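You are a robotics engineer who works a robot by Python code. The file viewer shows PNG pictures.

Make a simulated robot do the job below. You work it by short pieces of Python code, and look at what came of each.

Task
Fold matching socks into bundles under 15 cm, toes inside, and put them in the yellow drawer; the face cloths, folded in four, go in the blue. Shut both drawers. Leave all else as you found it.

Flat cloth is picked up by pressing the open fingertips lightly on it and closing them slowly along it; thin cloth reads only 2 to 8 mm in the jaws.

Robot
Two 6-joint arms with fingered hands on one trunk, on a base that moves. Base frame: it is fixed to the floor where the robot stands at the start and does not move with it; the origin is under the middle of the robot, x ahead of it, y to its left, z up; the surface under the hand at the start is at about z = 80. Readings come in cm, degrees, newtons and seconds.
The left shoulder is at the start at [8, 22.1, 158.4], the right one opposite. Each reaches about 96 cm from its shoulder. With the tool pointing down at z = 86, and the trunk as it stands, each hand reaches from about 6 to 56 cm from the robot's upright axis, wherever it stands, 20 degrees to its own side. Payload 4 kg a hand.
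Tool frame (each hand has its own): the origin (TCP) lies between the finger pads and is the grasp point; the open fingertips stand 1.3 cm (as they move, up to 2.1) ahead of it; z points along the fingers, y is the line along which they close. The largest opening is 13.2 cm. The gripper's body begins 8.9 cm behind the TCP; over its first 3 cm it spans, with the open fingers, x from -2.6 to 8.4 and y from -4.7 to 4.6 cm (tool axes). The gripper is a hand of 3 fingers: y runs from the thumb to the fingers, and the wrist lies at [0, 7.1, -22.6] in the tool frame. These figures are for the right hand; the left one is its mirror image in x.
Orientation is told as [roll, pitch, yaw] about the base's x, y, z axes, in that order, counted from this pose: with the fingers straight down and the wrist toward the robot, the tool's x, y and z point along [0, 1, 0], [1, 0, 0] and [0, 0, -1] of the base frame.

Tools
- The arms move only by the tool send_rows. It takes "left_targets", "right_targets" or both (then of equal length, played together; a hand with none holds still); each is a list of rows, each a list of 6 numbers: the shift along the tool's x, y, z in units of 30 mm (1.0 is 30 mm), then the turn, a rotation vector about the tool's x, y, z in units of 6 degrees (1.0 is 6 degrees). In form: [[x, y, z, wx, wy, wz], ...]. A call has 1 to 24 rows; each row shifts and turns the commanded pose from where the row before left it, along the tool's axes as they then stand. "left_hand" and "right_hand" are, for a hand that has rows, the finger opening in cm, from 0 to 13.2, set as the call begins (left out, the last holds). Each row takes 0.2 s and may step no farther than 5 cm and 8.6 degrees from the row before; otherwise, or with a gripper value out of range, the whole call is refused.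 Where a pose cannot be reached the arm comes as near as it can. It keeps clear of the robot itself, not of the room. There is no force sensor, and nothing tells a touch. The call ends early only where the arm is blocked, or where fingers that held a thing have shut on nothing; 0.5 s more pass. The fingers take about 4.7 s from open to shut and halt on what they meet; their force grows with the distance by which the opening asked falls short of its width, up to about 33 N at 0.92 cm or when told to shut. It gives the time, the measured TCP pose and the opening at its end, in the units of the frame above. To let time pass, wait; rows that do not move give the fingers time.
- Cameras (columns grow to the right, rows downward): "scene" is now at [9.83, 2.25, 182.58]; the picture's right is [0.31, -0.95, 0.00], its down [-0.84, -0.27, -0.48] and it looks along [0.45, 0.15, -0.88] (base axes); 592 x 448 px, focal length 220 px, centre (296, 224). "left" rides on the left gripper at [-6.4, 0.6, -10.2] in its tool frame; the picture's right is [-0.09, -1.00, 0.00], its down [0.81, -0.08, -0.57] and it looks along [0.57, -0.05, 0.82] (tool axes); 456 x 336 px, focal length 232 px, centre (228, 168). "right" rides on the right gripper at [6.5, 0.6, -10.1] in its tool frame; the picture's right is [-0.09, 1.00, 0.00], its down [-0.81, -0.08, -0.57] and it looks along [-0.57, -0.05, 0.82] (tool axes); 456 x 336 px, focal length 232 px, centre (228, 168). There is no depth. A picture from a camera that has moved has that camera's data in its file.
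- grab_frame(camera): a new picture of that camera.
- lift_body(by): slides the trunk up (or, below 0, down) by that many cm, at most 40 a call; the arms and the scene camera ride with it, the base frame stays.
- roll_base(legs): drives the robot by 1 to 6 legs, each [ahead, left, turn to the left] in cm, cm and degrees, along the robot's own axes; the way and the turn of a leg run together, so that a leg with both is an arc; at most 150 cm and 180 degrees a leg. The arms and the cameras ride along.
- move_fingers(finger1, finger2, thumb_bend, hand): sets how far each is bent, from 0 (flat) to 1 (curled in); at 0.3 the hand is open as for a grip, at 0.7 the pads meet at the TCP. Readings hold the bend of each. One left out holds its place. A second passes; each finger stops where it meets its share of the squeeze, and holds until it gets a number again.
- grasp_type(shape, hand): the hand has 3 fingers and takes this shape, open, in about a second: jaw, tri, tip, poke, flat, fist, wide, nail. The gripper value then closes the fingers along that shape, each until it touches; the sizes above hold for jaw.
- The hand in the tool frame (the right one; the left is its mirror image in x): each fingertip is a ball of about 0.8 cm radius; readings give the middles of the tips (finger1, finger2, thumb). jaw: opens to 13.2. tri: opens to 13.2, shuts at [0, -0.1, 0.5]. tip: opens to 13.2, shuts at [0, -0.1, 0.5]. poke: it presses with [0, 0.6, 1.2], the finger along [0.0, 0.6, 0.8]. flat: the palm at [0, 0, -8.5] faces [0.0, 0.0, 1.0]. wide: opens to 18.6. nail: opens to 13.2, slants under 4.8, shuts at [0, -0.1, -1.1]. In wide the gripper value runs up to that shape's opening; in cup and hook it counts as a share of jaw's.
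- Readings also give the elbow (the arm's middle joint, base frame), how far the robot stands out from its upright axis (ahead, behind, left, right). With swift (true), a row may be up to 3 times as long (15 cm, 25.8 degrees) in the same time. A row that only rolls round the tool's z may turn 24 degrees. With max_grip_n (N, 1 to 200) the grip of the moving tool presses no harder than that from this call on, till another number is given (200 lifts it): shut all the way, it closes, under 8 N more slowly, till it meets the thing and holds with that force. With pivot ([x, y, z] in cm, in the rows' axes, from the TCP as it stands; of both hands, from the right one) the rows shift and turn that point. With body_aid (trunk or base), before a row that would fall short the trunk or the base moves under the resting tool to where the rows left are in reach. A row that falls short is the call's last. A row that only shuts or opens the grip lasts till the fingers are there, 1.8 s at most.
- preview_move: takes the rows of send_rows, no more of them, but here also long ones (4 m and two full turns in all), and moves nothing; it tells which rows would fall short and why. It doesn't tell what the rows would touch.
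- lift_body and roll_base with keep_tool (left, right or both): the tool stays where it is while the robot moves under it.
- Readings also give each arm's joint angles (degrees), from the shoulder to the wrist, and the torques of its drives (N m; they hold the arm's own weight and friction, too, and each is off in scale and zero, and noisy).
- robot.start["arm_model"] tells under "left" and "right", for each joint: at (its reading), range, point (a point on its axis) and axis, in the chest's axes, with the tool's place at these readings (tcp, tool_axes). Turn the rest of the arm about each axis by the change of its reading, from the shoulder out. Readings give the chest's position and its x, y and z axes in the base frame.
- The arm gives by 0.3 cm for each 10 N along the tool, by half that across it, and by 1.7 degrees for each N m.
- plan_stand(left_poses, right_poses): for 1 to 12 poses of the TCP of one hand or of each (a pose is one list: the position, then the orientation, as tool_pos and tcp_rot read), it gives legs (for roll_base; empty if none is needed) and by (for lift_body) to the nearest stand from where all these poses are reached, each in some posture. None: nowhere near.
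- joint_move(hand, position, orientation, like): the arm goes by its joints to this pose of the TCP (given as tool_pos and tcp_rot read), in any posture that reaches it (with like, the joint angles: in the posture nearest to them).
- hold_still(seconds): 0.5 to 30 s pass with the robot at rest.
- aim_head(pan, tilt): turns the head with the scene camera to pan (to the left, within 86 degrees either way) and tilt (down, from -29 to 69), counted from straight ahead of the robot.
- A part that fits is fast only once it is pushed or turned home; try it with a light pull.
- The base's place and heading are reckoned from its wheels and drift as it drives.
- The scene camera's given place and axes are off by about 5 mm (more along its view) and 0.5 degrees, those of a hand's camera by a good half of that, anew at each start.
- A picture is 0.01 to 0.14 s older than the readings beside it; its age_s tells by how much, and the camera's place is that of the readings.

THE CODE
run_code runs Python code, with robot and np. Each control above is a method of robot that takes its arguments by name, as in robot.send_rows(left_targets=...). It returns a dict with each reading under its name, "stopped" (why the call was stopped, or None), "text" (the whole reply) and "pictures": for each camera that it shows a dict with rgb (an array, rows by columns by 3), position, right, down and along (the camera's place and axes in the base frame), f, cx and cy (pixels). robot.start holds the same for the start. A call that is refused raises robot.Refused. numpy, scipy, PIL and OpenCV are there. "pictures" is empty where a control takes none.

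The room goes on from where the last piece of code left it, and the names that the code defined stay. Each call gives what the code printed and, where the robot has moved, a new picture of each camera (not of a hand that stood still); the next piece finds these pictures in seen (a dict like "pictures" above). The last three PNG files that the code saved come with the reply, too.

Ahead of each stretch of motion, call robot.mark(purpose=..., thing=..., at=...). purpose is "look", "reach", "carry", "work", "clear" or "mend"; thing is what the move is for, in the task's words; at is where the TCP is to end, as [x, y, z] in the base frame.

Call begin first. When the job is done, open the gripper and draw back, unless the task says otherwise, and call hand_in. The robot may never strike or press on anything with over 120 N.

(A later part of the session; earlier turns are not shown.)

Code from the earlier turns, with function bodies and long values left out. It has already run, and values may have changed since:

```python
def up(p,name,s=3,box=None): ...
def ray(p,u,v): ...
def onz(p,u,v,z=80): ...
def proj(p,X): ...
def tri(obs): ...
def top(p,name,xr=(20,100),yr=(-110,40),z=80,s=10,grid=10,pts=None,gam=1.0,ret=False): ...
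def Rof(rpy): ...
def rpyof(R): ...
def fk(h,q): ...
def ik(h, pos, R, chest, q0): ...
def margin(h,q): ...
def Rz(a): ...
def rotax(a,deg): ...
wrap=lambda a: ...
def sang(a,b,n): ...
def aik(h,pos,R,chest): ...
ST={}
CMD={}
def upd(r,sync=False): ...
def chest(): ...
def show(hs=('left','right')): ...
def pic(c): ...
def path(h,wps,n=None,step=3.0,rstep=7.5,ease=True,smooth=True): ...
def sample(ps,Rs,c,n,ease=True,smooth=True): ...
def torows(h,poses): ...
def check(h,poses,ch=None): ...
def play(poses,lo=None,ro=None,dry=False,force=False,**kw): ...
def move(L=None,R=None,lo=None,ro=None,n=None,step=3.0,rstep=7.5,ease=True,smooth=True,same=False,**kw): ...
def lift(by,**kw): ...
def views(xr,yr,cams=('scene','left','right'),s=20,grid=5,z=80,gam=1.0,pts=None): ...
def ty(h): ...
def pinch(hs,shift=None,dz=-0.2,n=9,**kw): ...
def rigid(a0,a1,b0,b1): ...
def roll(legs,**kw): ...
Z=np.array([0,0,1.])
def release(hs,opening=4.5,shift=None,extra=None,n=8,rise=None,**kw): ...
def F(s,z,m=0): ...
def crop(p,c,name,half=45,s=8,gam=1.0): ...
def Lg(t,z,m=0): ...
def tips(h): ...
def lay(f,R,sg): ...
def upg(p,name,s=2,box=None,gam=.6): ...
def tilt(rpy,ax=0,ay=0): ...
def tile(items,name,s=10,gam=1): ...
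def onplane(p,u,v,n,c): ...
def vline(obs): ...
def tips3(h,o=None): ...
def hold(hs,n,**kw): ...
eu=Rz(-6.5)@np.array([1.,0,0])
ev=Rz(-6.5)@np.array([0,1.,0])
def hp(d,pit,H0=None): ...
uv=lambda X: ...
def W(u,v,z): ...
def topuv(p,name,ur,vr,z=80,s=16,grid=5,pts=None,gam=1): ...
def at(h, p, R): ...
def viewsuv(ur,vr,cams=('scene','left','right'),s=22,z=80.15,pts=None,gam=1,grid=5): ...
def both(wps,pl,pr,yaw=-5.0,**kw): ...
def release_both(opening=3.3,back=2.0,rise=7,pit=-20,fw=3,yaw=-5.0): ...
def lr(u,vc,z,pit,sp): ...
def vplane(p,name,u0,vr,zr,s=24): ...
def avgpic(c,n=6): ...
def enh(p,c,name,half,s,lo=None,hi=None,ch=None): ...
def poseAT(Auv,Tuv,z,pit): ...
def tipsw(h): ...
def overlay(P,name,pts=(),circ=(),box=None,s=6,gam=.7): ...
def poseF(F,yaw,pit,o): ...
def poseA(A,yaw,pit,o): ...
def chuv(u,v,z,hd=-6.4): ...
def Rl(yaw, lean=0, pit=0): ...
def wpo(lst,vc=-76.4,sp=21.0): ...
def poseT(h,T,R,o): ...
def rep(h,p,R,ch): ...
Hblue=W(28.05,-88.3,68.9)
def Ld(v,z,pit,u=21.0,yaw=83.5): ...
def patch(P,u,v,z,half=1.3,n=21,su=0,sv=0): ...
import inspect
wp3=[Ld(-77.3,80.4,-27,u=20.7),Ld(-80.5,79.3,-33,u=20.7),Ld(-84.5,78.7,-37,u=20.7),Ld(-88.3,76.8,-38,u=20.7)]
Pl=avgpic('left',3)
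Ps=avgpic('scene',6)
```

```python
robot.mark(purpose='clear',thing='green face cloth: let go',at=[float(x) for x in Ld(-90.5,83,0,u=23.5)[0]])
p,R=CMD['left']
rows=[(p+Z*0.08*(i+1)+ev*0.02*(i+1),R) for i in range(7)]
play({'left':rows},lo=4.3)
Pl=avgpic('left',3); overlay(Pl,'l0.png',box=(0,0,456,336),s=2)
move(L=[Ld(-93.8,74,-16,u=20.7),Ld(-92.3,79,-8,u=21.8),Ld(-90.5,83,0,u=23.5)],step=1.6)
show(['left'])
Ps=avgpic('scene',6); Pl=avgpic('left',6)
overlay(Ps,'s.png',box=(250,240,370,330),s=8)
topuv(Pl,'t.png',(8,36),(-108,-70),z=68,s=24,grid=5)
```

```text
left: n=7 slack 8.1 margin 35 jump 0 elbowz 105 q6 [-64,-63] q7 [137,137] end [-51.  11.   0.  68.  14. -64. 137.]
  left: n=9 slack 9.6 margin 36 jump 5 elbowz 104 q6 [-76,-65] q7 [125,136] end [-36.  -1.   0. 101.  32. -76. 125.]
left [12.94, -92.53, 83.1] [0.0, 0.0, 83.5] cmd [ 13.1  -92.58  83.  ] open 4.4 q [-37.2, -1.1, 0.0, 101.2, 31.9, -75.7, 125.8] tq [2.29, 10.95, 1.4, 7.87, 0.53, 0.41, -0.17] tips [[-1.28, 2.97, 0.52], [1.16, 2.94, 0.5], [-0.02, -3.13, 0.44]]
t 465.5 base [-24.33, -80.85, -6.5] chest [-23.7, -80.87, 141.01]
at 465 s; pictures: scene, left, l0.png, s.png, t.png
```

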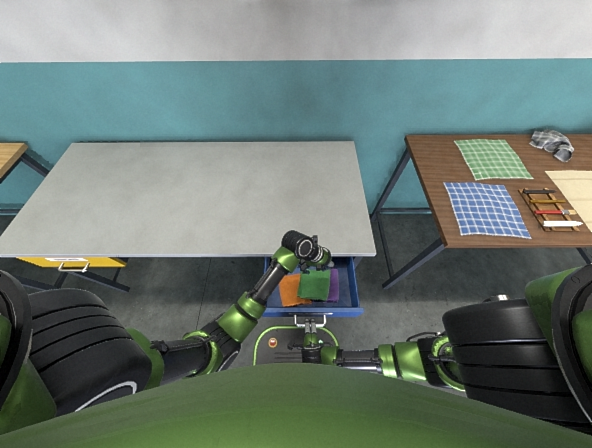

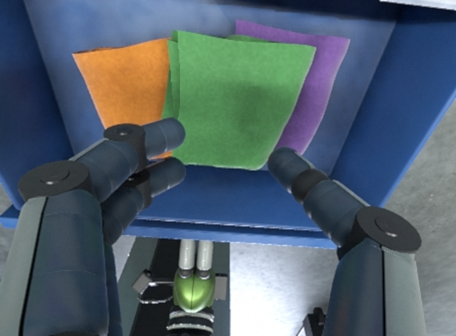

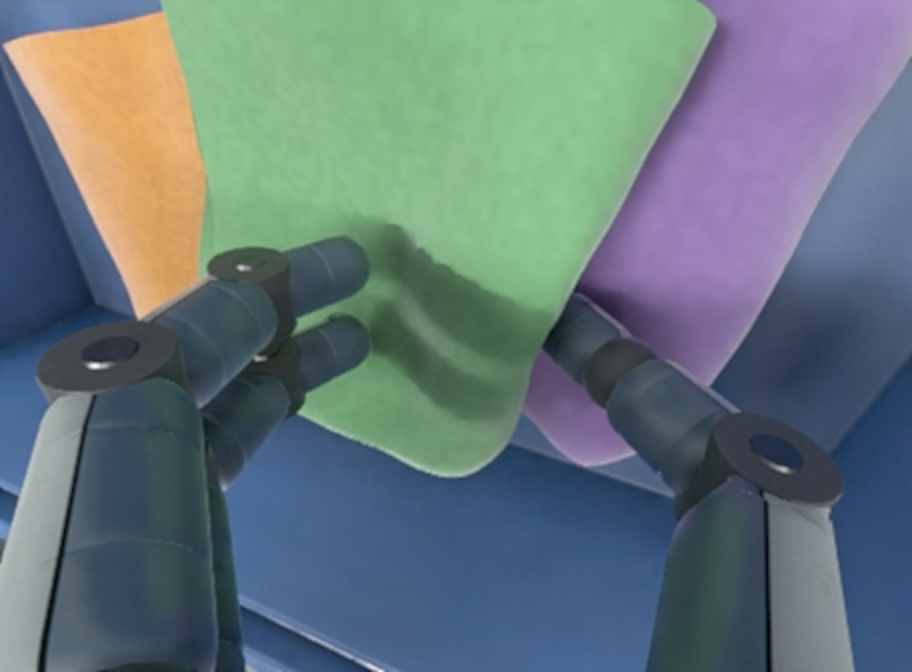

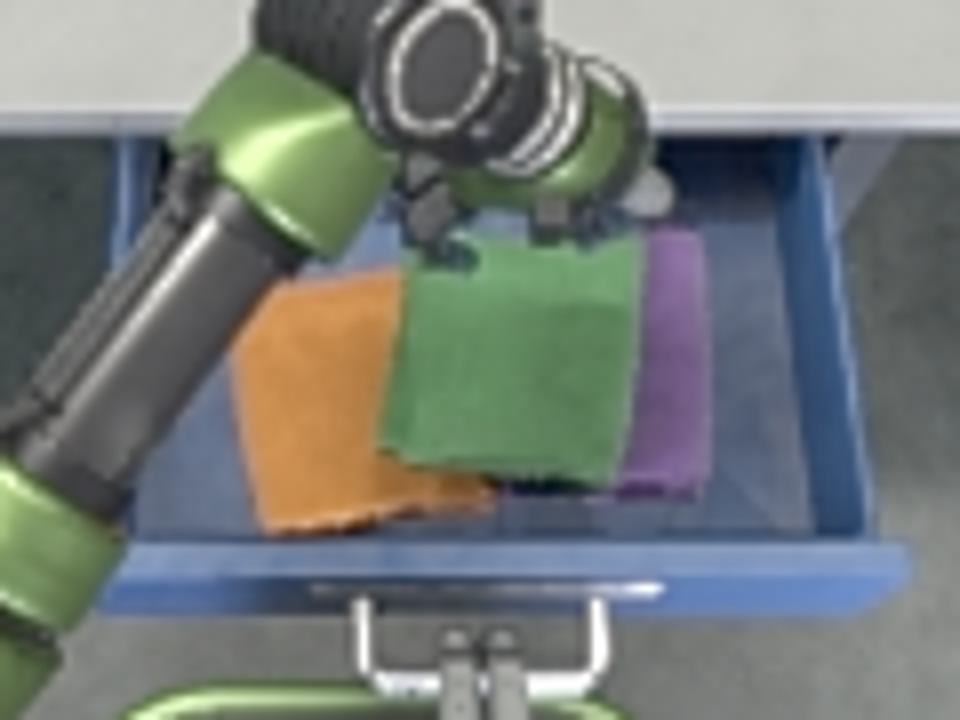

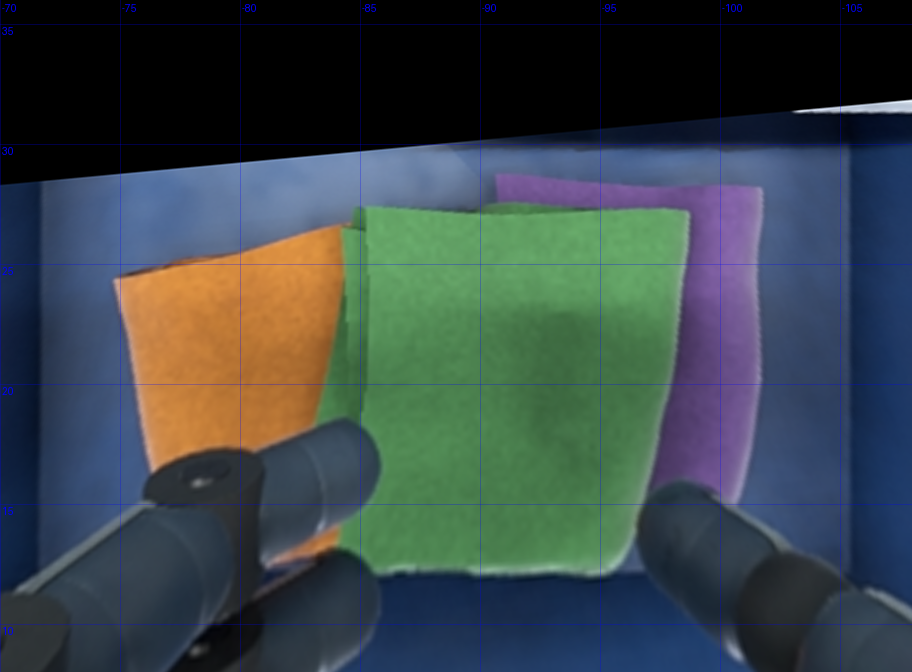

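```python
overlay(Pl,'l.png',box=(130,10,350,190),s=5,gam=0.6)
for z in [67,68,69,70,71,72]:
    print(z,'near R',uv(onz(Ps,326.0,300.5,z)),uv(onz(Pl,260,169,z)),' far R',uv(onz(Ps,330.5,269.5,z)),uv(onz(Pl,316,46,z)))
show(['right'])
print(uv(CMD['right'][0]), uv(hp(23,-50,Hblue)[0]), [uv(hp(d,p,Hblue)[0]) for d,p in [(14,-62),(7,-75),(-1.4,-81)]])
```

```text
67 near R [ 14.1 -95.8  67. ] [ 11.6 -96.   67. ]  far R [ 27.9 -98.8  67. ] [ 27.2 -99.   67. ]
68 near R [ 13.9 -95.7  68. ] [ 12.3 -95.7  68. ]  far R [ 27.5 -98.6  68. ] [ 27.3 -98.6  68. ]
69 near R [ 13.7 -95.5  69. ] [ 13.  -95.5  69. ]  far R [ 27.2 -98.4  69. ] [ 27.4 -98.3  69. ]
70 near R [ 13.5 -95.4  70. ] [ 13.7 -95.3  70. ]  far R [ 26.9 -98.3  70. ] [ 27.5 -97.9  70. ]
71 near R [ 13.4 -95.3  71. ] [ 14.4 -95.   71. ]  far R [ 26.6 -98.1  71. ] [ 27.6 -97.6  71. ]
72 near R [ 13.2 -95.1  72. ] [ 15.1 -94.8  72. ]  far R [ 26.2 -98.   72. ] [ 27.7 -97.2  72. ]
right [-3.91, -88.48, 67.72] [-0.4, -50.2, -6.0] cmd [ -4.03 -88.41  68.  ] open 0.0 q [-90.7, -25.4, 0.0, 90.4, -11.3, -65.8, 95.3] tq [-0.33, 0.67, 0.55, 9.53, -0.49, -0.17, -0.08] tips [[1.19, 0.01, 0.28], [-1.28, 0.04, 0.34], [-0.03, -0.16, 0.06]]
t 465.5 base [-24.33, -80.85, -6.5] chest [-23.7, -80.87, 141.01]
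[  6.  -88.3  68. ] [  6.  -88.3  68. ] [array([ 15.2, -88.3,  68.2]), array([ 22.3, -88.3,  68.5]), array([ 30.7, -88.3,  68.6])]
at 465 s; pictures: l.png
```

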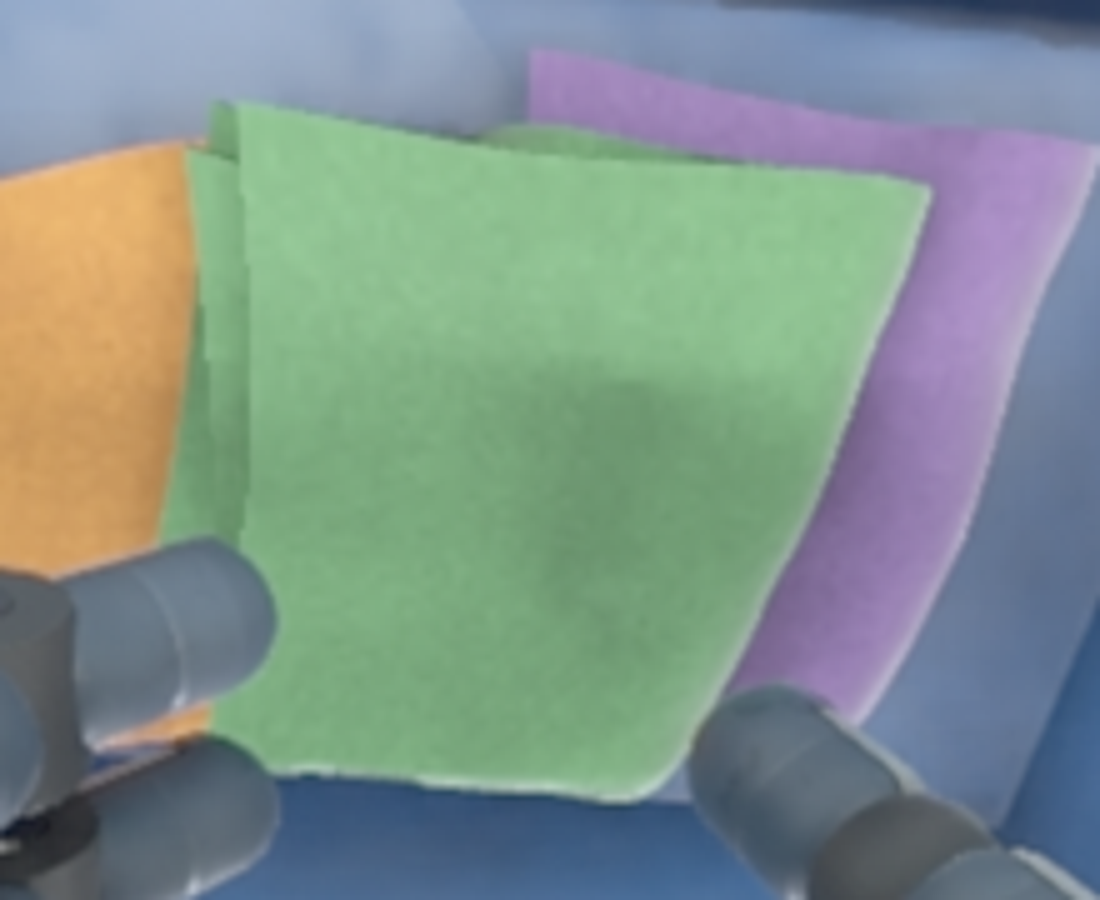

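```python
Lw=[(W(22.5,-80,89),Rl(78,3,0)),(W(19,-65,94),Rl(62,8,0)),(W(15,-52,96),Rl(45,10,0))]
Rw=[hp(14,-62,Hblue),hp(7,-75,Hblue),hp(-0.4,-81,Hblue)]
move(L=Lw,step=2.4,dry=True)
move(R=Rw,step=1.3,dry=True)
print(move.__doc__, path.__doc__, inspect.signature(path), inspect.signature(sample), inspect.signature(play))
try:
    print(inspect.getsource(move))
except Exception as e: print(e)
```

```text
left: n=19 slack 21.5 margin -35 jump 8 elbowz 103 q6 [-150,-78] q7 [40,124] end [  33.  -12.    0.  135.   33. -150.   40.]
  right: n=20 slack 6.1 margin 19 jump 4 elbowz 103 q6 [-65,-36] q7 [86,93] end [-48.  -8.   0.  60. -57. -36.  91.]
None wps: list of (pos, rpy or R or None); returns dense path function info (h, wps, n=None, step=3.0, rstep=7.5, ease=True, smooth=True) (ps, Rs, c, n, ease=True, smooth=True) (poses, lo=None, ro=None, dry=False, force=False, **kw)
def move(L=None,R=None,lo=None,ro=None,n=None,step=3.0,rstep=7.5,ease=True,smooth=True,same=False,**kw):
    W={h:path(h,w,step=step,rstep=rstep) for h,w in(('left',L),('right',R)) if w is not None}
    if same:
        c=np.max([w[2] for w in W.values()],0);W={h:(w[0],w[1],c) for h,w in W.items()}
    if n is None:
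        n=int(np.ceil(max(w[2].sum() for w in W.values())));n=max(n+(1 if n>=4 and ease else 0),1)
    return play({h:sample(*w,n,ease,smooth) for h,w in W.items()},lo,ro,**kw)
at 465 s; pictures: none, as the robot has not moved
```

```python
for Lw in [[(W(23,-80,88),Rl(80,8,0)),(W(21.5,-66,91),Rl(75,18,0)),(W(20,-55,92),Rl(70,26,0))],
           [(W(23,-80,88),Rl(83,8,0)),(W(22,-66,91),Rl(83,18,0)),(W(21,-56,92),Rl(83,26,0))],
           [(W(23,-80,88),Rl(80,10,0)),(W(21,-66,92),Rl(72,24,0)),(W(18,-54,94),Rl(62,36,0))]]:
    move(L=Lw,step=2.4,dry=True)
    print(np.round(Lw[-1][1],2))
```

```text
left: n=17 slack 21.6 margin -1 jump 6 elbowz 103 q6 [-116,-77] q7 [50,124] end [  35.  -23.    0.  132.   44. -116.   50.]
[[-0.84  0.32  0.44]
 [ 0.33  0.94 -0.05]
 [-0.43  0.1  -0.9 ]]
  left: n=17 slack 21.6 margin 8 jump 7 elbowz 103 q6 [-107,-77] q7 [61,124] end [  34.  -24.    0.  132.   49. -107.   61.]
[[-0.89  0.12  0.44]
 [ 0.11  0.99 -0.05]
 [-0.44  0.   -0.9 ]]
  left: n=18 slack 21.6 margin -3 jump 8 elbowz 103 q6 [-118,-77] q7 [30,124] end [  45.  -28.    0.  137.   43. -118.   30.]
[[-0.71  0.4   0.58]
 [ 0.45  0.89 -0.07]
 [-0.55  0.22 -0.81]]
at 465 s; pictures: none, as the robot has not moved
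```

```python
Lw=[(W(23,-80,88),Rl(83,9,0)),(W(22,-67,91),Rl(83,20,0)),(W(21,-57,92),Rl(83,29,0))]
Rw=[hp(14,-62,Hblue),hp(7,-75,Hblue),hp(-1.4,-81,Hblue)]
move(L=Lw,R=Rw,step=1.5,lo=9,dry=True)
robot.mark(purpose='work',thing='blue drawer: push shut',at=[float(x) for x in Rw[-1][0]])
move(L=Lw,R=Rw,step=1.5,lo=9)
show()
print(uv(np.array(ST['right_tool_pos'])), uv(CMD['right'][0]))
Ps=avgpic('scene',6); overlay(Ps,'s.png',box=(230,220,390,340),s=6)
```

```text
left: n=25 slack 21.2 margin 11 jump 5 elbowz 103 q6 [-104,-76] q7 [59,125] end [  33.  -27.    0.  133.   49. -104.   59.]
  right: n=25 slack 5.9 margin 18 jump 3 elbowz 103 q6 [-66,-34] q7 [86,94] end [-46.  -7.   0.  59. -57. -34.  90.]
  left: n=25 slack 21.2 margin 11 jump 5 elbowz 103 q6 [-104,-76] q7 [59,125] end [  33.  -27.    0.  133.   49. -104.   59.]
  right: n=25 slack 5.9 margin 18 jump 3 elbowz 103 q6 [-66,-34] q7 [86,94] end [-46.  -7.   0.  59. -57. -34.  90.]
left [14.19, -65.0, 91.57] [-23.8, -0.1, 83.3] cmd [ 14.41 -59.01  92.  ] open 8.93 q [14.2, -27.7, 0.0, 134.4, 44.5, -94.0, 75.0] tq [1.39, 0.28, 1.56, 7.35, 0.52, 0.41, -0.14] tips [[-1.13, 5.35, 0.53], [1.22, 5.34, 0.46], [0.0, -5.39, 0.4]]
right [16.48, -90.92, 68.44] [-1.3, -78.5, -5.2] cmd [ 20.49 -91.21  68.6 ] open 0.0 q [-52.6, -12.2, 0.0, 65.0, -51.3, -39.5, 89.7] tq [2.67, 9.19, 0.45, 9.68, -1.99, -0.09, -0.02] tips [[1.16, -0.27, 0.04], [-1.25, -0.19, 0.14], [0.04, 0.09, -0.12]]
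t 471.9 base [-24.33, -80.85, -6.5] chest [-23.95, -80.73, 141.01]
[ 26.7 -88.5  68.4] [ 30.7 -88.3  68.6]
at 472 s; pictures: scene, right, left, s.png
```

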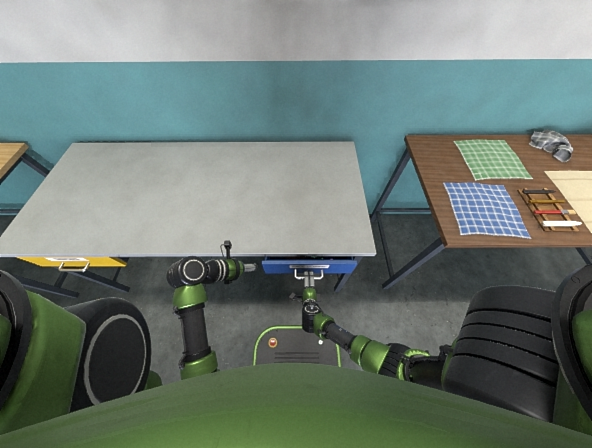

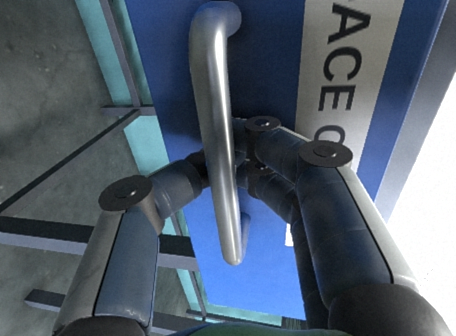

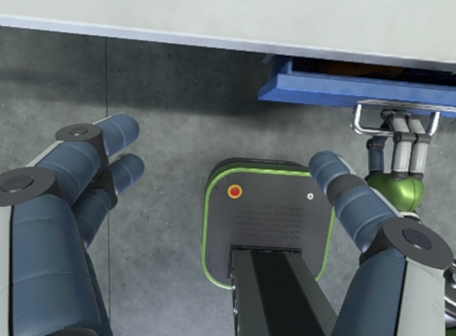

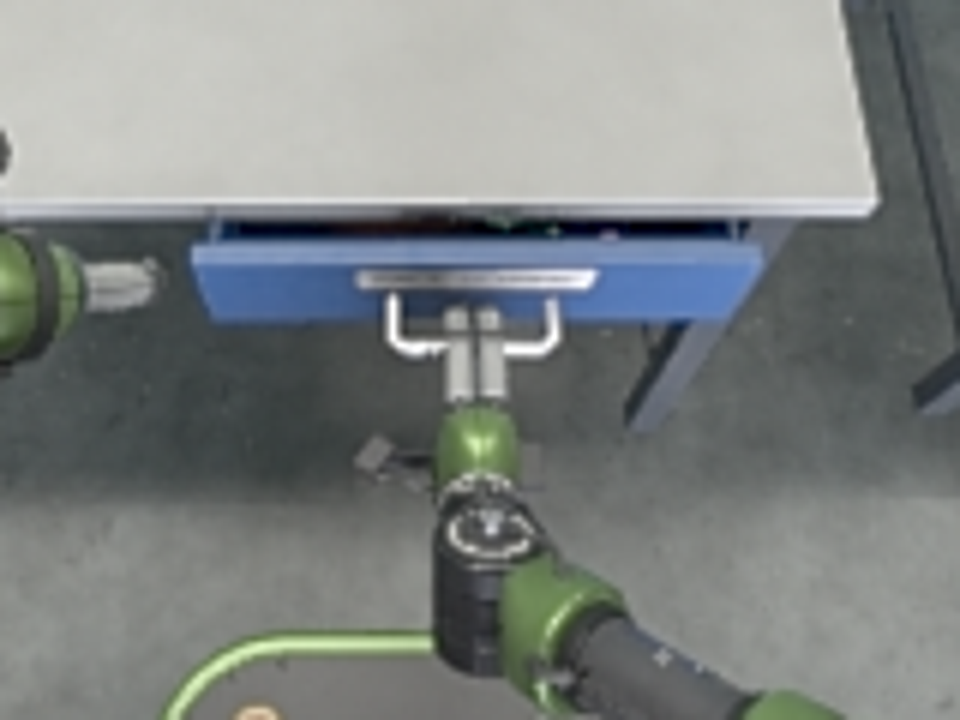

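```python
for k in ST: print(k,':',ST[k])
import copy
save=copy.deepcopy(CMD)
for h in ['left','right']:
    CMD[h]=(np.array(ST[h+'_tool_pos']),Rof(ST[h+'_tcp_rot']))
    rows=torows(h,[save[h]])
    pr=robot.preview_move(**{h+'_targets':rows})
    print(h,pr['text'])
for h in save: CMD[h]=save[h]
```

```text
stopped : None
time : 471.9
left_tool_pos : [14.19, -65.0, 91.57]
left_tcp_rot : [-23.8, -0.1, 83.3]
left_opening : 8.93
left_shape : jaw
left_bend : [0.43, 0.43, 0.43]
left_fingertips : [[-1.13, 5.35, 0.53], [1.22, 5.34, 0.46], [0.0, -5.39, 0.4]]
left_joint angles : [14.2, -27.7, 0.0, 134.4, 44.5, -94.0, 75.0]
left_joint torques : [1.39, 0.28, 1.56, 7.35, 0.52, 0.41, -0.14]
left_elbow : [-27.5, -61.6, 106.1]
right_tool_pos : [16.48, -90.92, 68.44]
right_tcp_rot : [-1.3, -78.5, -5.2]
right_opening : 0.0
right_shape : jaw
right_bend : [0.75, 0.75, 0.77]
right_fingertips : [[1.16, -0.27, 0.04], [-1.25, -0.19, 0.14], [0.04, 0.09, -0.12]]
right_joint angles : [-52.6, -12.2, 0.0, 65.0, -51.3, -39.5, 89.7]
right_joint torques : [2.67, 9.19, 0.45, 9.68, -1.99, -0.09, -0.02]
right_elbow : [-21.3, -106.6, 103.6]
trunk travel left (down, up) : [-66.3, 17.7]
robot x, y, heading : [-24.33, -80.85, -6.5]
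stands out : [42.0, 29.0, 33.0, 34.0]
chest position : [-23.95, -80.73, 141.01]
chest axes : [[0.994, -0.109, 0.0001], [0.109, 0.994, -0.0002], [-0.0001, 0.0002, 1.0]]
head pan, tilt : [0.0, 60.0]
left joints allow a turn about the tool's z of : [30.0, 0.0]
right joints allow a turn about the tool's z of : [30.0, -80.0]
stopped in row 5 (left hand) : the held thing left the tool; the commanded pose is now the measured one
left hand out of reach, approached as far as the arm can : row 9 (row 9: the arm would meet the robot's body; short by 1.1 cm and 1.0 degrees)
left left hand would fall short: row 1 (row 1: the arm would meet the robot's body; short by 6.0 cm and 6.0 degrees; no clear posture reaches the last pose from here; it does with the base 0.0 cm ahead and 10.0 to the left; it does with the tool turned by [2.0, 15.0, 0.0] degrees about the base axes; with body_aid the robot looks for a place from which the rows are in reach)
left fingertips at the last pose, as now bent (base frame): [[16.4, -53.9, 92.2], [14.3, -53.6, 91.0], [14.0, -64.4, 91.6]]
right every row is in reach
right fingertips at the last pose, as now bent (base frame): [[21.2, -89.9, 68.6], [20.9, -92.3, 68.5], [20.9, -91.1, 68.9]]
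at 472 s; pictures: scene
```

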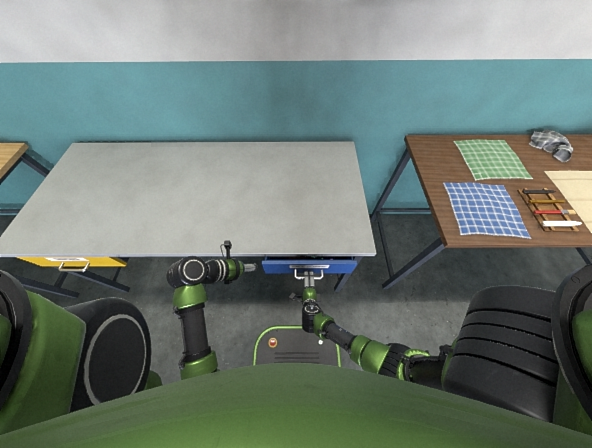

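```python
CMD['left']=(np.array(ST['left_tool_pos']),Rof(ST['left_tcp_rot']))
CMD['right']=hp(23,-50,Hblue)
if not isinstance(CMD['right'][1],np.ndarray) or np.array(CMD['right'][1]).shape!=(3,3): CMD['right']=(CMD['right'][0],Rof(CMD['right'][1]))
w=path('right',Rw,step=1.5,rstep=7.5); ps=sample(*w,25,True,True)
for i in (19,20,21): print(i+1,uv(ps[i][0]))
CMD['right']=ps[20]
print('measured',uv(np.array(ST['right_tool_pos'])))
robot.mark(purpose='work',thing='blue drawer: push shut',at=[float(x) for x in hp(-1.6,-81,Hblue)[0]])
r=move(R=[hp(-1.6,-81,Hblue)],step=1.0)
print(r['text'][-300:])
show(['right']); print(uv(np.array(ST['right_tool_pos'])), uv(CMD['right'][0]))
Ps=avgpic('scene',6); overlay(Ps,'s.png',box=(230,220,390,340),s=6)
Pl=avgpic('left',4); overlay(Pl,'l.png',box=(226,20,456,200),s=4)
```

```text
20 [ 26.2 -88.3  68.6]
21 [ 27.2 -88.3  68.6]
22 [ 28.3 -88.3  68.6]
measured [ 26.7 -88.5  68.4]
  right: n=5 slack 5.8 margin 55 jump 2 elbowz 103 q6 [-38,-34] q7 [88,89] end [-45.  -7.   0.  58. -57. -34.  89.]
z of: [30.0, -70.0]
trunk travel left (down, up): [-66.3, 17.7]
robot x, y, heading: [-24.33, -80.85, -6.5]
stands out: [46.0, 29.0, 33.0, 32.0]
chest position: [-23.96, -80.75, 141.01]
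chest axes: [[0.994, -0.109, 0.0001], [0.109, 0.994, -0.0001], [-0.0001, 0.0001, 1.0]]
head pan, tilt: [0.0, 60.0]
right [20.04, -91.31, 68.46] [-2.5, -80.8, -3.9] cmd [ 20.69 -91.23  68.6 ] open 0.0 q [-46.4, -8.1, 0.0, 59.6, -56.6, -34.8, 89.7] tq [2.02, 12.07, 0.43, 10.01, -1.78, 0.13, -0.17] tips [[1.16, -0.27, 0.04], [-1.25, -0.19, 0.14], [0.04, 0.09, -0.12]]
t 473.5 base [-24.33, -80.85, -6.5] chest [-23.96, -80.75, 141.01]
[ 30.2 -88.5  68.5] [ 30.9 -88.3  68.6]
at 473 s; pictures: scene, right, s.png, l.png
```

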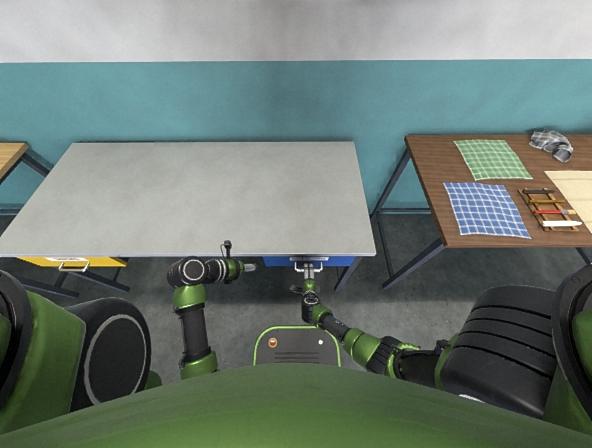

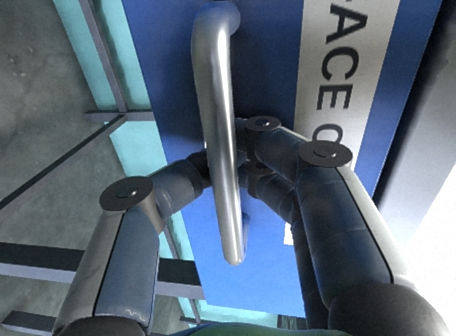

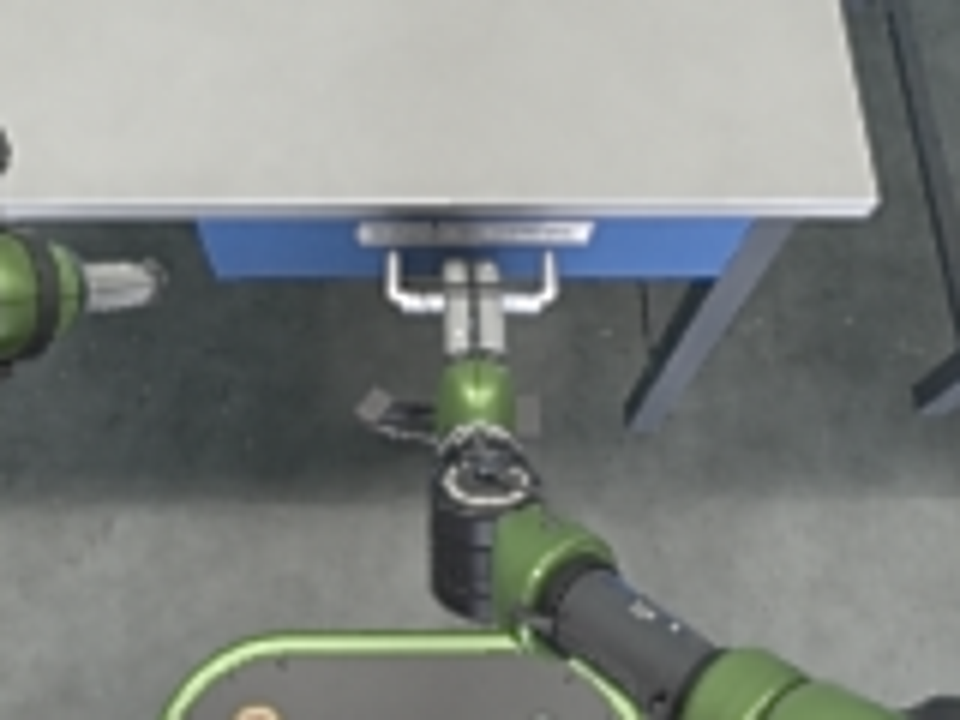

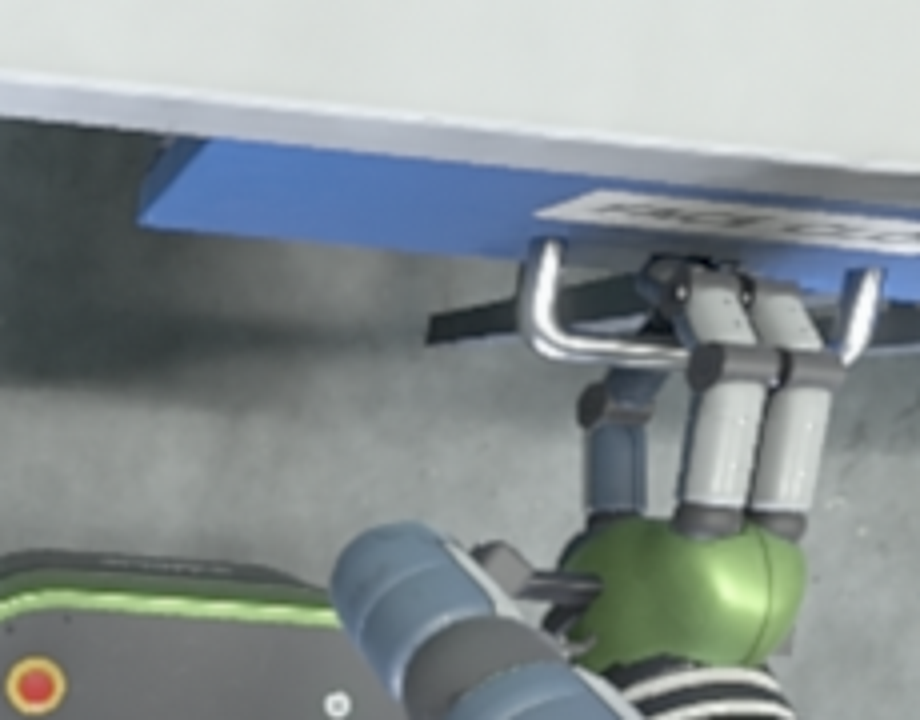

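```python
p0=np.array(ST['right_tool_pos'])
p,R=CMD['right']
r=play({'right':[(p+eu*0.45,R),(p+eu*0.85,R)]})
show(['right']); print(uv(np.array(ST['right_tool_pos'])), uv(CMD['right'][0]), 'advance',(np.array(ST['right_tool_pos'])-p0)@eu)
Ps2=avgpic('scene',6); Pl2=avgpic('left',6)
overlay(Pl2,'l.png',box=(226,20,456,200),s=4)
X=tri([(Pl2,226+142/4,20+222/4),(Ps2,230+218/6,220+277/6)])
print(X)
```

```text
right: n=2 slack 5.6 margin 55 jump 1 elbowz 103 q6 [-33,-33] q7 [88,88] end [-44.  -6.   0.  57. -57. -33.  88.]
right [20.27, -91.35, 68.4] [-3.2, -80.6, -3.2] cmd [ 21.53 -91.32  68.6 ] open 0.0 q [-45.7, -7.8, 0.0, 59.1, -56.4, -34.4, 88.9] tq [5.06, 17.82, 0.31, 13.45, -2.6, -0.3, 0.1] tips [[1.16, -0.27, 0.04], [-1.25, -0.19, 0.14], [0.0, 0.08, -0.17]]
t 474.6 base [-24.28, -80.79, -6.1] chest [-24.1, -80.69, 141.0]
[ 30.5 -88.5  68.4] [ 31.7 -88.3  68.6] advance 0.2330496553563309
(array([ 22.91894118, -71.58450221,  63.13895082]), [0.33, 0.33])
at 475 s; pictures: scene, l.png
```

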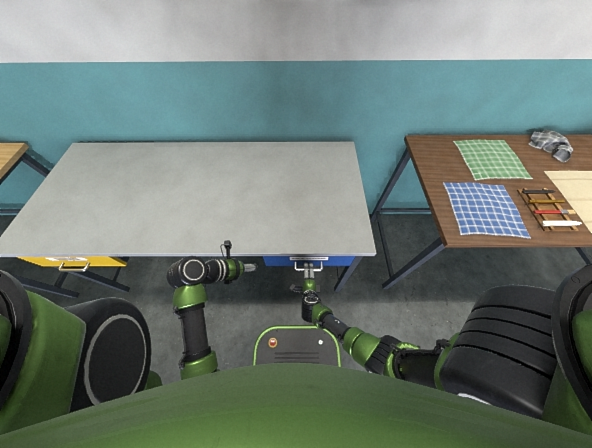

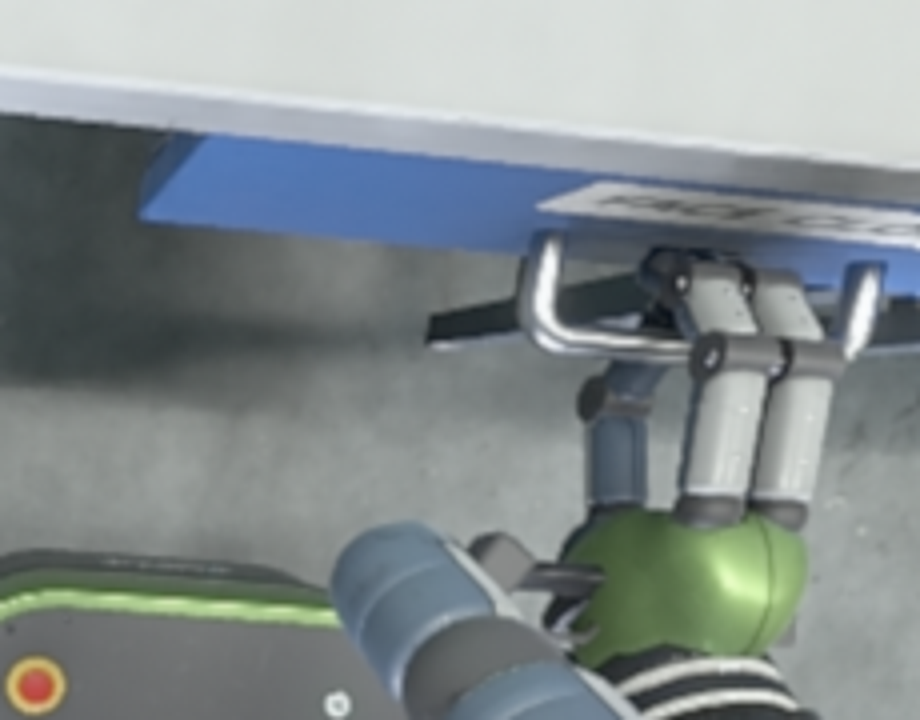

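```python
p,R=CMD['right']
robot.mark(purpose='clear',thing='blue drawer: let go of the handle and draw back',at=[float(x) for x in W(16,-93,76)])
rows=[(p-eu*d,R) for d in (0.8,1.6,2.1,2.3,2.3,2.3,2.3,2.3)]
r=play({'right':rows},ro=5.0)
show(['right']); print(uv(np.array(ST['right_tool_pos'])), [uv(t) for t in tipsw('right')])
Pl3=avgpic('left',6); overlay(Pl3,'l.png',box=(226,20,456,200),s=4)
Rw2=[(W(24,-88.4,68.4),R),(W(19,-90.5,71),R),(W(16,-93,76),R)]
move(R=Rw2,step=2,dry=True)
```

```text
right: n=8 slack 5.8 margin 56 jump 1 elbowz 103 q6 [-35,-34] q7 [89,91] end [-47.  -8.   0.  60. -57. -35.  91.]
right [19.19, -91.03, 68.66] [-1.6, -81.1, -4.8] cmd [ 19.25 -91.06  68.6 ] open 4.92 q [-48.4, -9.1, 0.0, 60.7, -57.0, -36.2, 91.6] tq [0.89, 4.39, 0.17, 6.78, -0.57, 0.02, -0.14] tips [[1.21, 3.33, 0.5], [-1.23, 3.26, 0.6], [0.02, -3.39, 0.39]]
t 476.9 base [-24.26, -80.79, -6.1] chest [-23.86, -80.75, 141.01]
[ 29.4 -88.3  68.7] [array([ 30.4, -87. ,  71.9]), array([ 30.5, -89.5,  71.8]), array([ 29.2, -88.3,  65.3])]
  right: n=10 slack 6.3 margin 25 jump 5 elbowz 103 q6 [-63,-37] q7 [94,105] end [-82. -30.   0.  91. -47. -63. 105.]
at 477 s; pictures: scene, right, l.png
```

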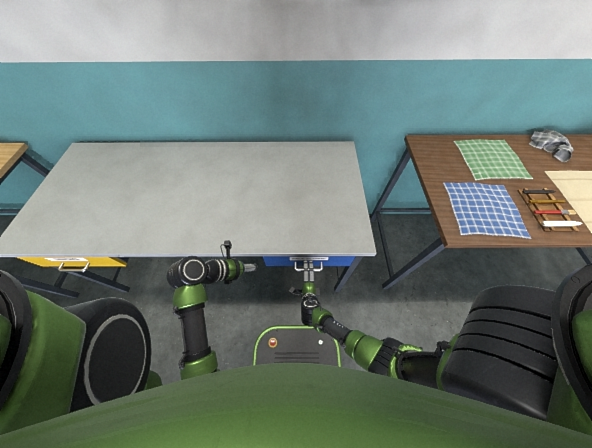

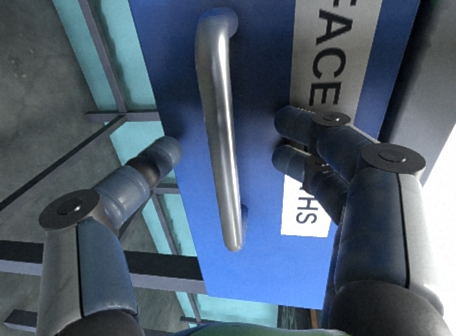

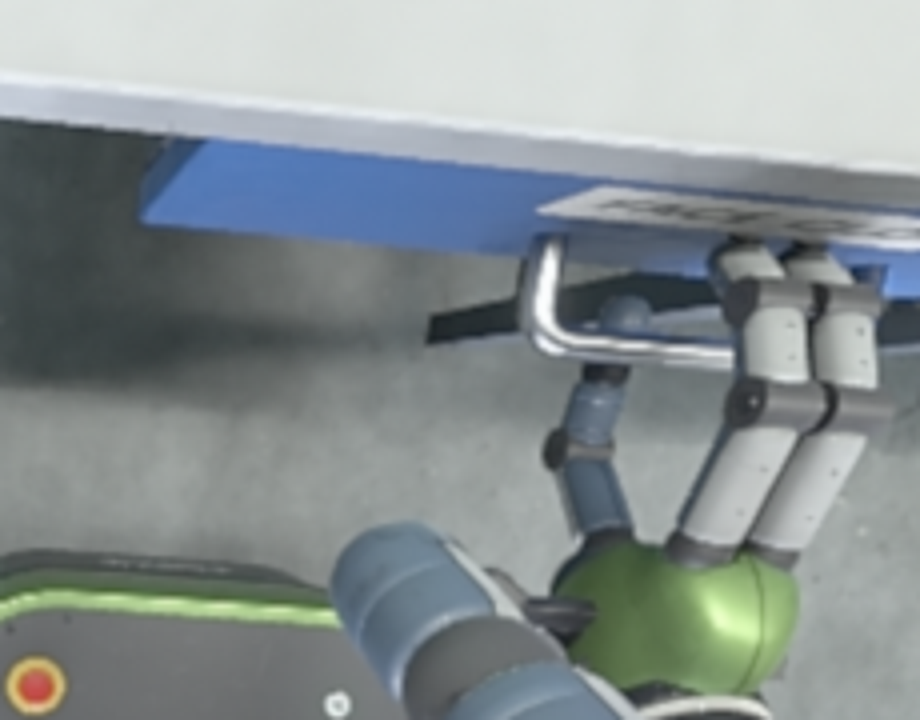

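```python
p,R=CMD['right']
Rw2=[(W(24.3,-88.4,68.6),R),(W(20.5,-89.5,70),R),(W(18,-91,72.5),R)]
w=path('right',Rw2,step=2,rstep=7.5); ps=sample(*w,8,True,True)
pr=robot.preview_move(right_targets=torows('right',ps)); print(pr['text'][:200])
assert 'every row is in reach' in pr['text']
robot.mark(purpose='clear',thing='blue drawer: draw back from the handle',at=[float(x) for x in Rw2[-1][0]])
r=play({'right':ps},ro=9.0)
show()
Ps=avgpic('scene',8); Pl=avgpic('left',6); Pr=avgpic('right',6)
overlay(Ps,'s.png',box=(0,130,400,330),s=3)
overlay(Pl,'l.png',box=(226,20,456,200),s=4)
overlay(Pr,'r.png',box=(0,0,456,336),s=2)
```

```text
every row is in reach
right fingertips at the last pose, as now bent (base frame): [[8.7, -91.4, 75.7], [8.5, -93.8, 75.6], [7.4, -92.4, 69.1]]
  right: n=8 slack 6.4 margin 32 jump 4 elbowz 103 q6 [-56,-37] q7 [93,104] end [-75. -24.   0.  80. -50. -56. 104.]
left [14.25, -65.04, 91.55] [-23.8, -0.1, 83.3] cmd [ 14.19 -65.    91.57] open 8.93 q [14.1, -27.7, 0.0, 134.4, 44.5, -94.0, 75.1] tq [1.73, -0.28, 1.48, 7.46, 0.62, 0.38, -0.17] tips [[-1.13, 5.35, 0.53], [1.22, 5.34, 0.46], [0.0, -5.39, 0.4]]
right [7.5, -92.46, 72.57] [-1.5, -80.9, -4.9] cmd [  7.58 -92.45  72.5 ] open 8.88 q [-76.6, -24.3, 0.0, 80.5, -49.5, -57.2, 105.0] tq [-0.03, -1.6, 0.4, 6.67, -0.87, -0.31, -0.08] tips [[1.16, 5.18, 0.51], [-1.21, 5.28, 0.45], [-0.02, -5.48, 0.41]]
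t 479.1 base [-24.26, -80.79, -6.1] chest [-23.88, -80.79, 141.01]
at 479 s; pictures: scene, right, s.png, l.png, r.png
```

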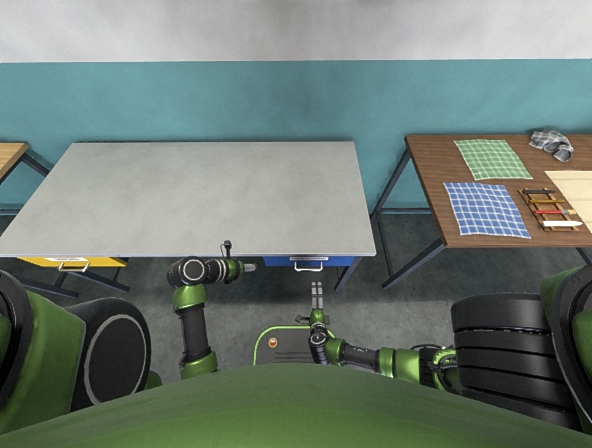

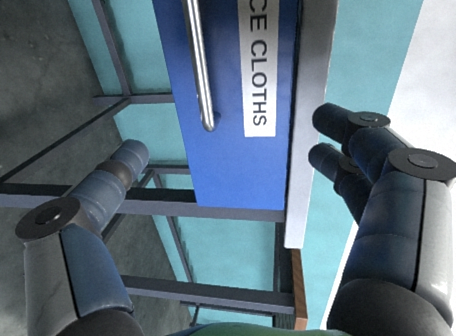

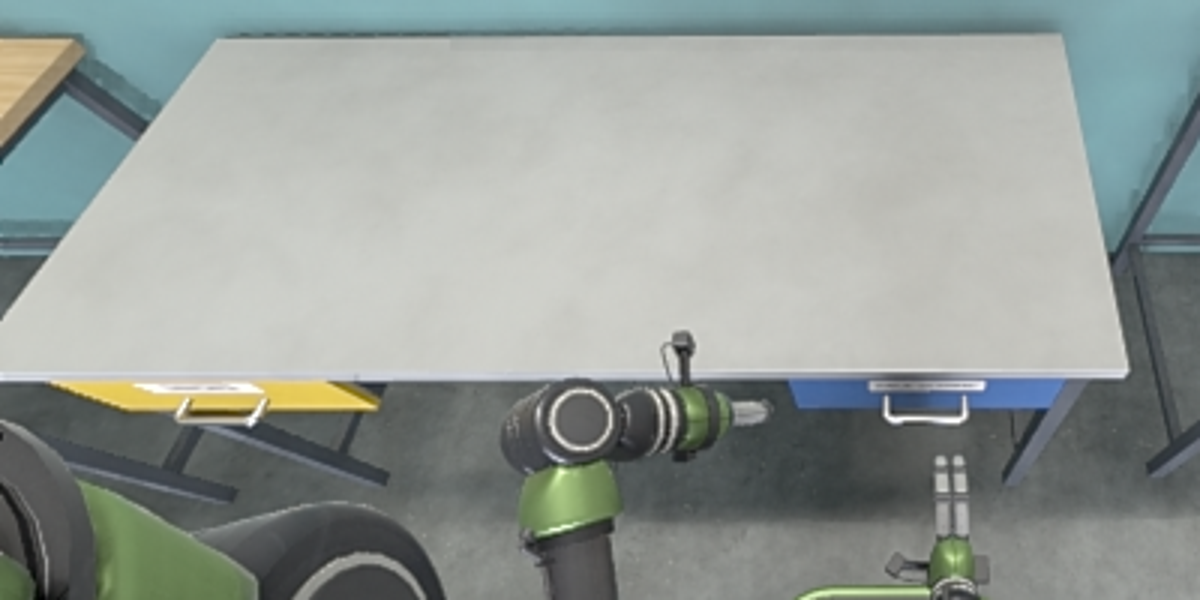

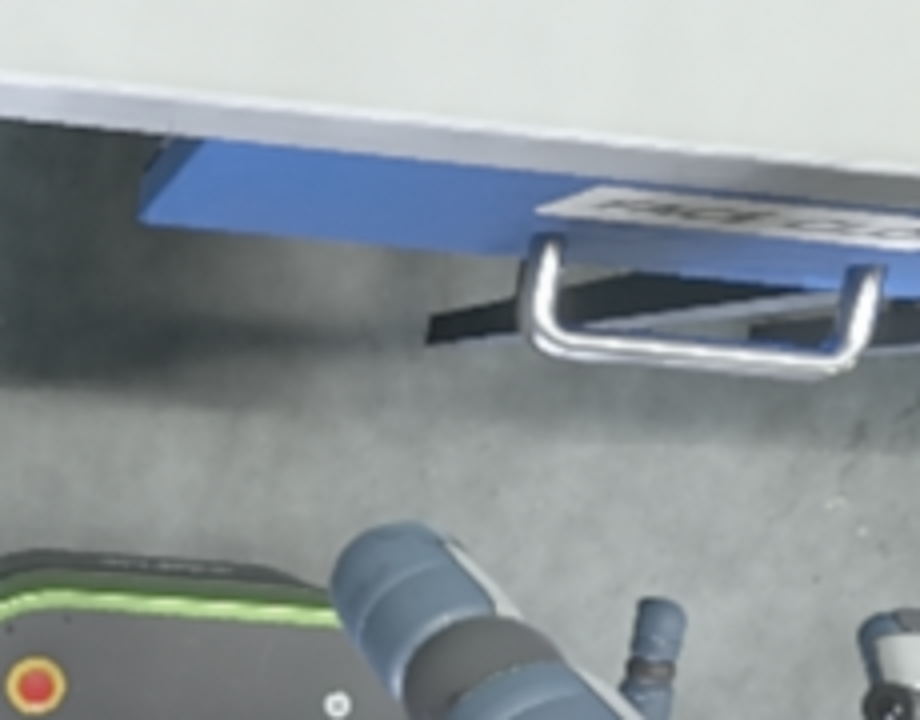

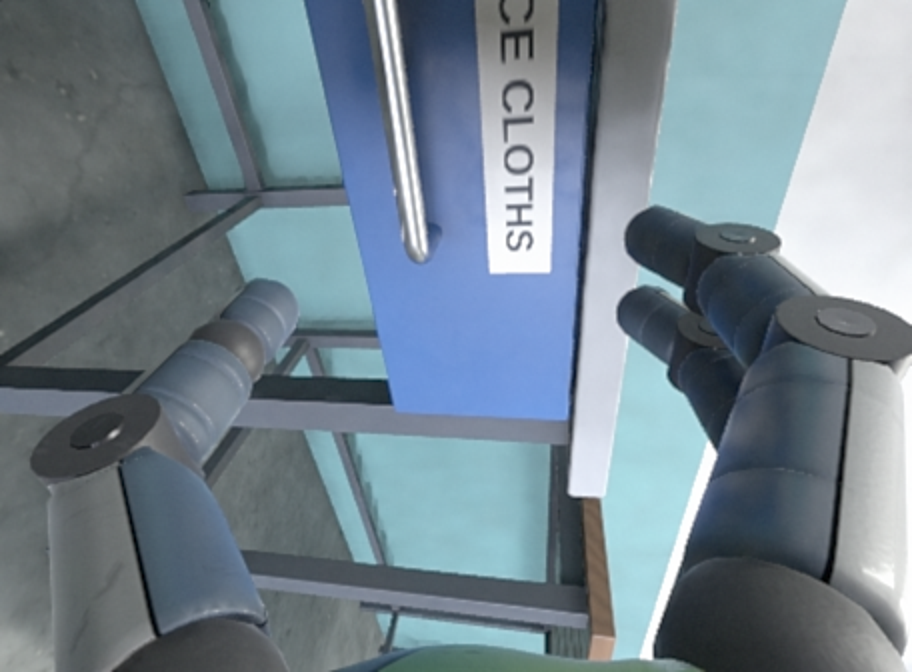

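```python
from PIL import Image
# blue handle bar, from left and scene cameras
for z in [68.9]:
    print('blue bar, left cam', uv(onz(Pl,226+620/4,20+349/4,z)), uv(onz(Pl,226+780/4,20+365/4,z)))
    print('blue bar, scene', uv(onz(Ps,927/3,130+420/3,z)), ' yellow bar, scene', uv(onz(Ps,215/3,130+420/3,z)))
    print('table edge, scene', uv(onz(Ps,927/3,130+371/3,80)), uv(onz(Ps,215/3,130+374/3,80)))
print('start: blue handle',uv(Hblue))
S0=robot.start['pictures']['scene']
Image.fromarray(np.asarray(S0['rgb']).astype(np.uint8)).resize((1184,896),Image.LANCZOS).save('s0.png')
Image.fromarray(np.clip(np.asarray(Ps['rgb']),0,255).astype(np.uint8)).resize((1184,896),Image.LANCZOS).save('s1.png')
```

```text
blue bar, left cam [ 27.3 -86.   68.9] [ 27.2 -92.2  68.9]
blue bar, scene [ 26.9 -88.7  68.9]  yellow bar, scene [26.5 18.7 68.9]
table edge, scene [ 30.3 -88.2  80. ] [29.5 10.4 80. ]
start: blue handle [ 28.  -88.3  68.9]
at 479 s; pictures: s0.png, s1.png
```

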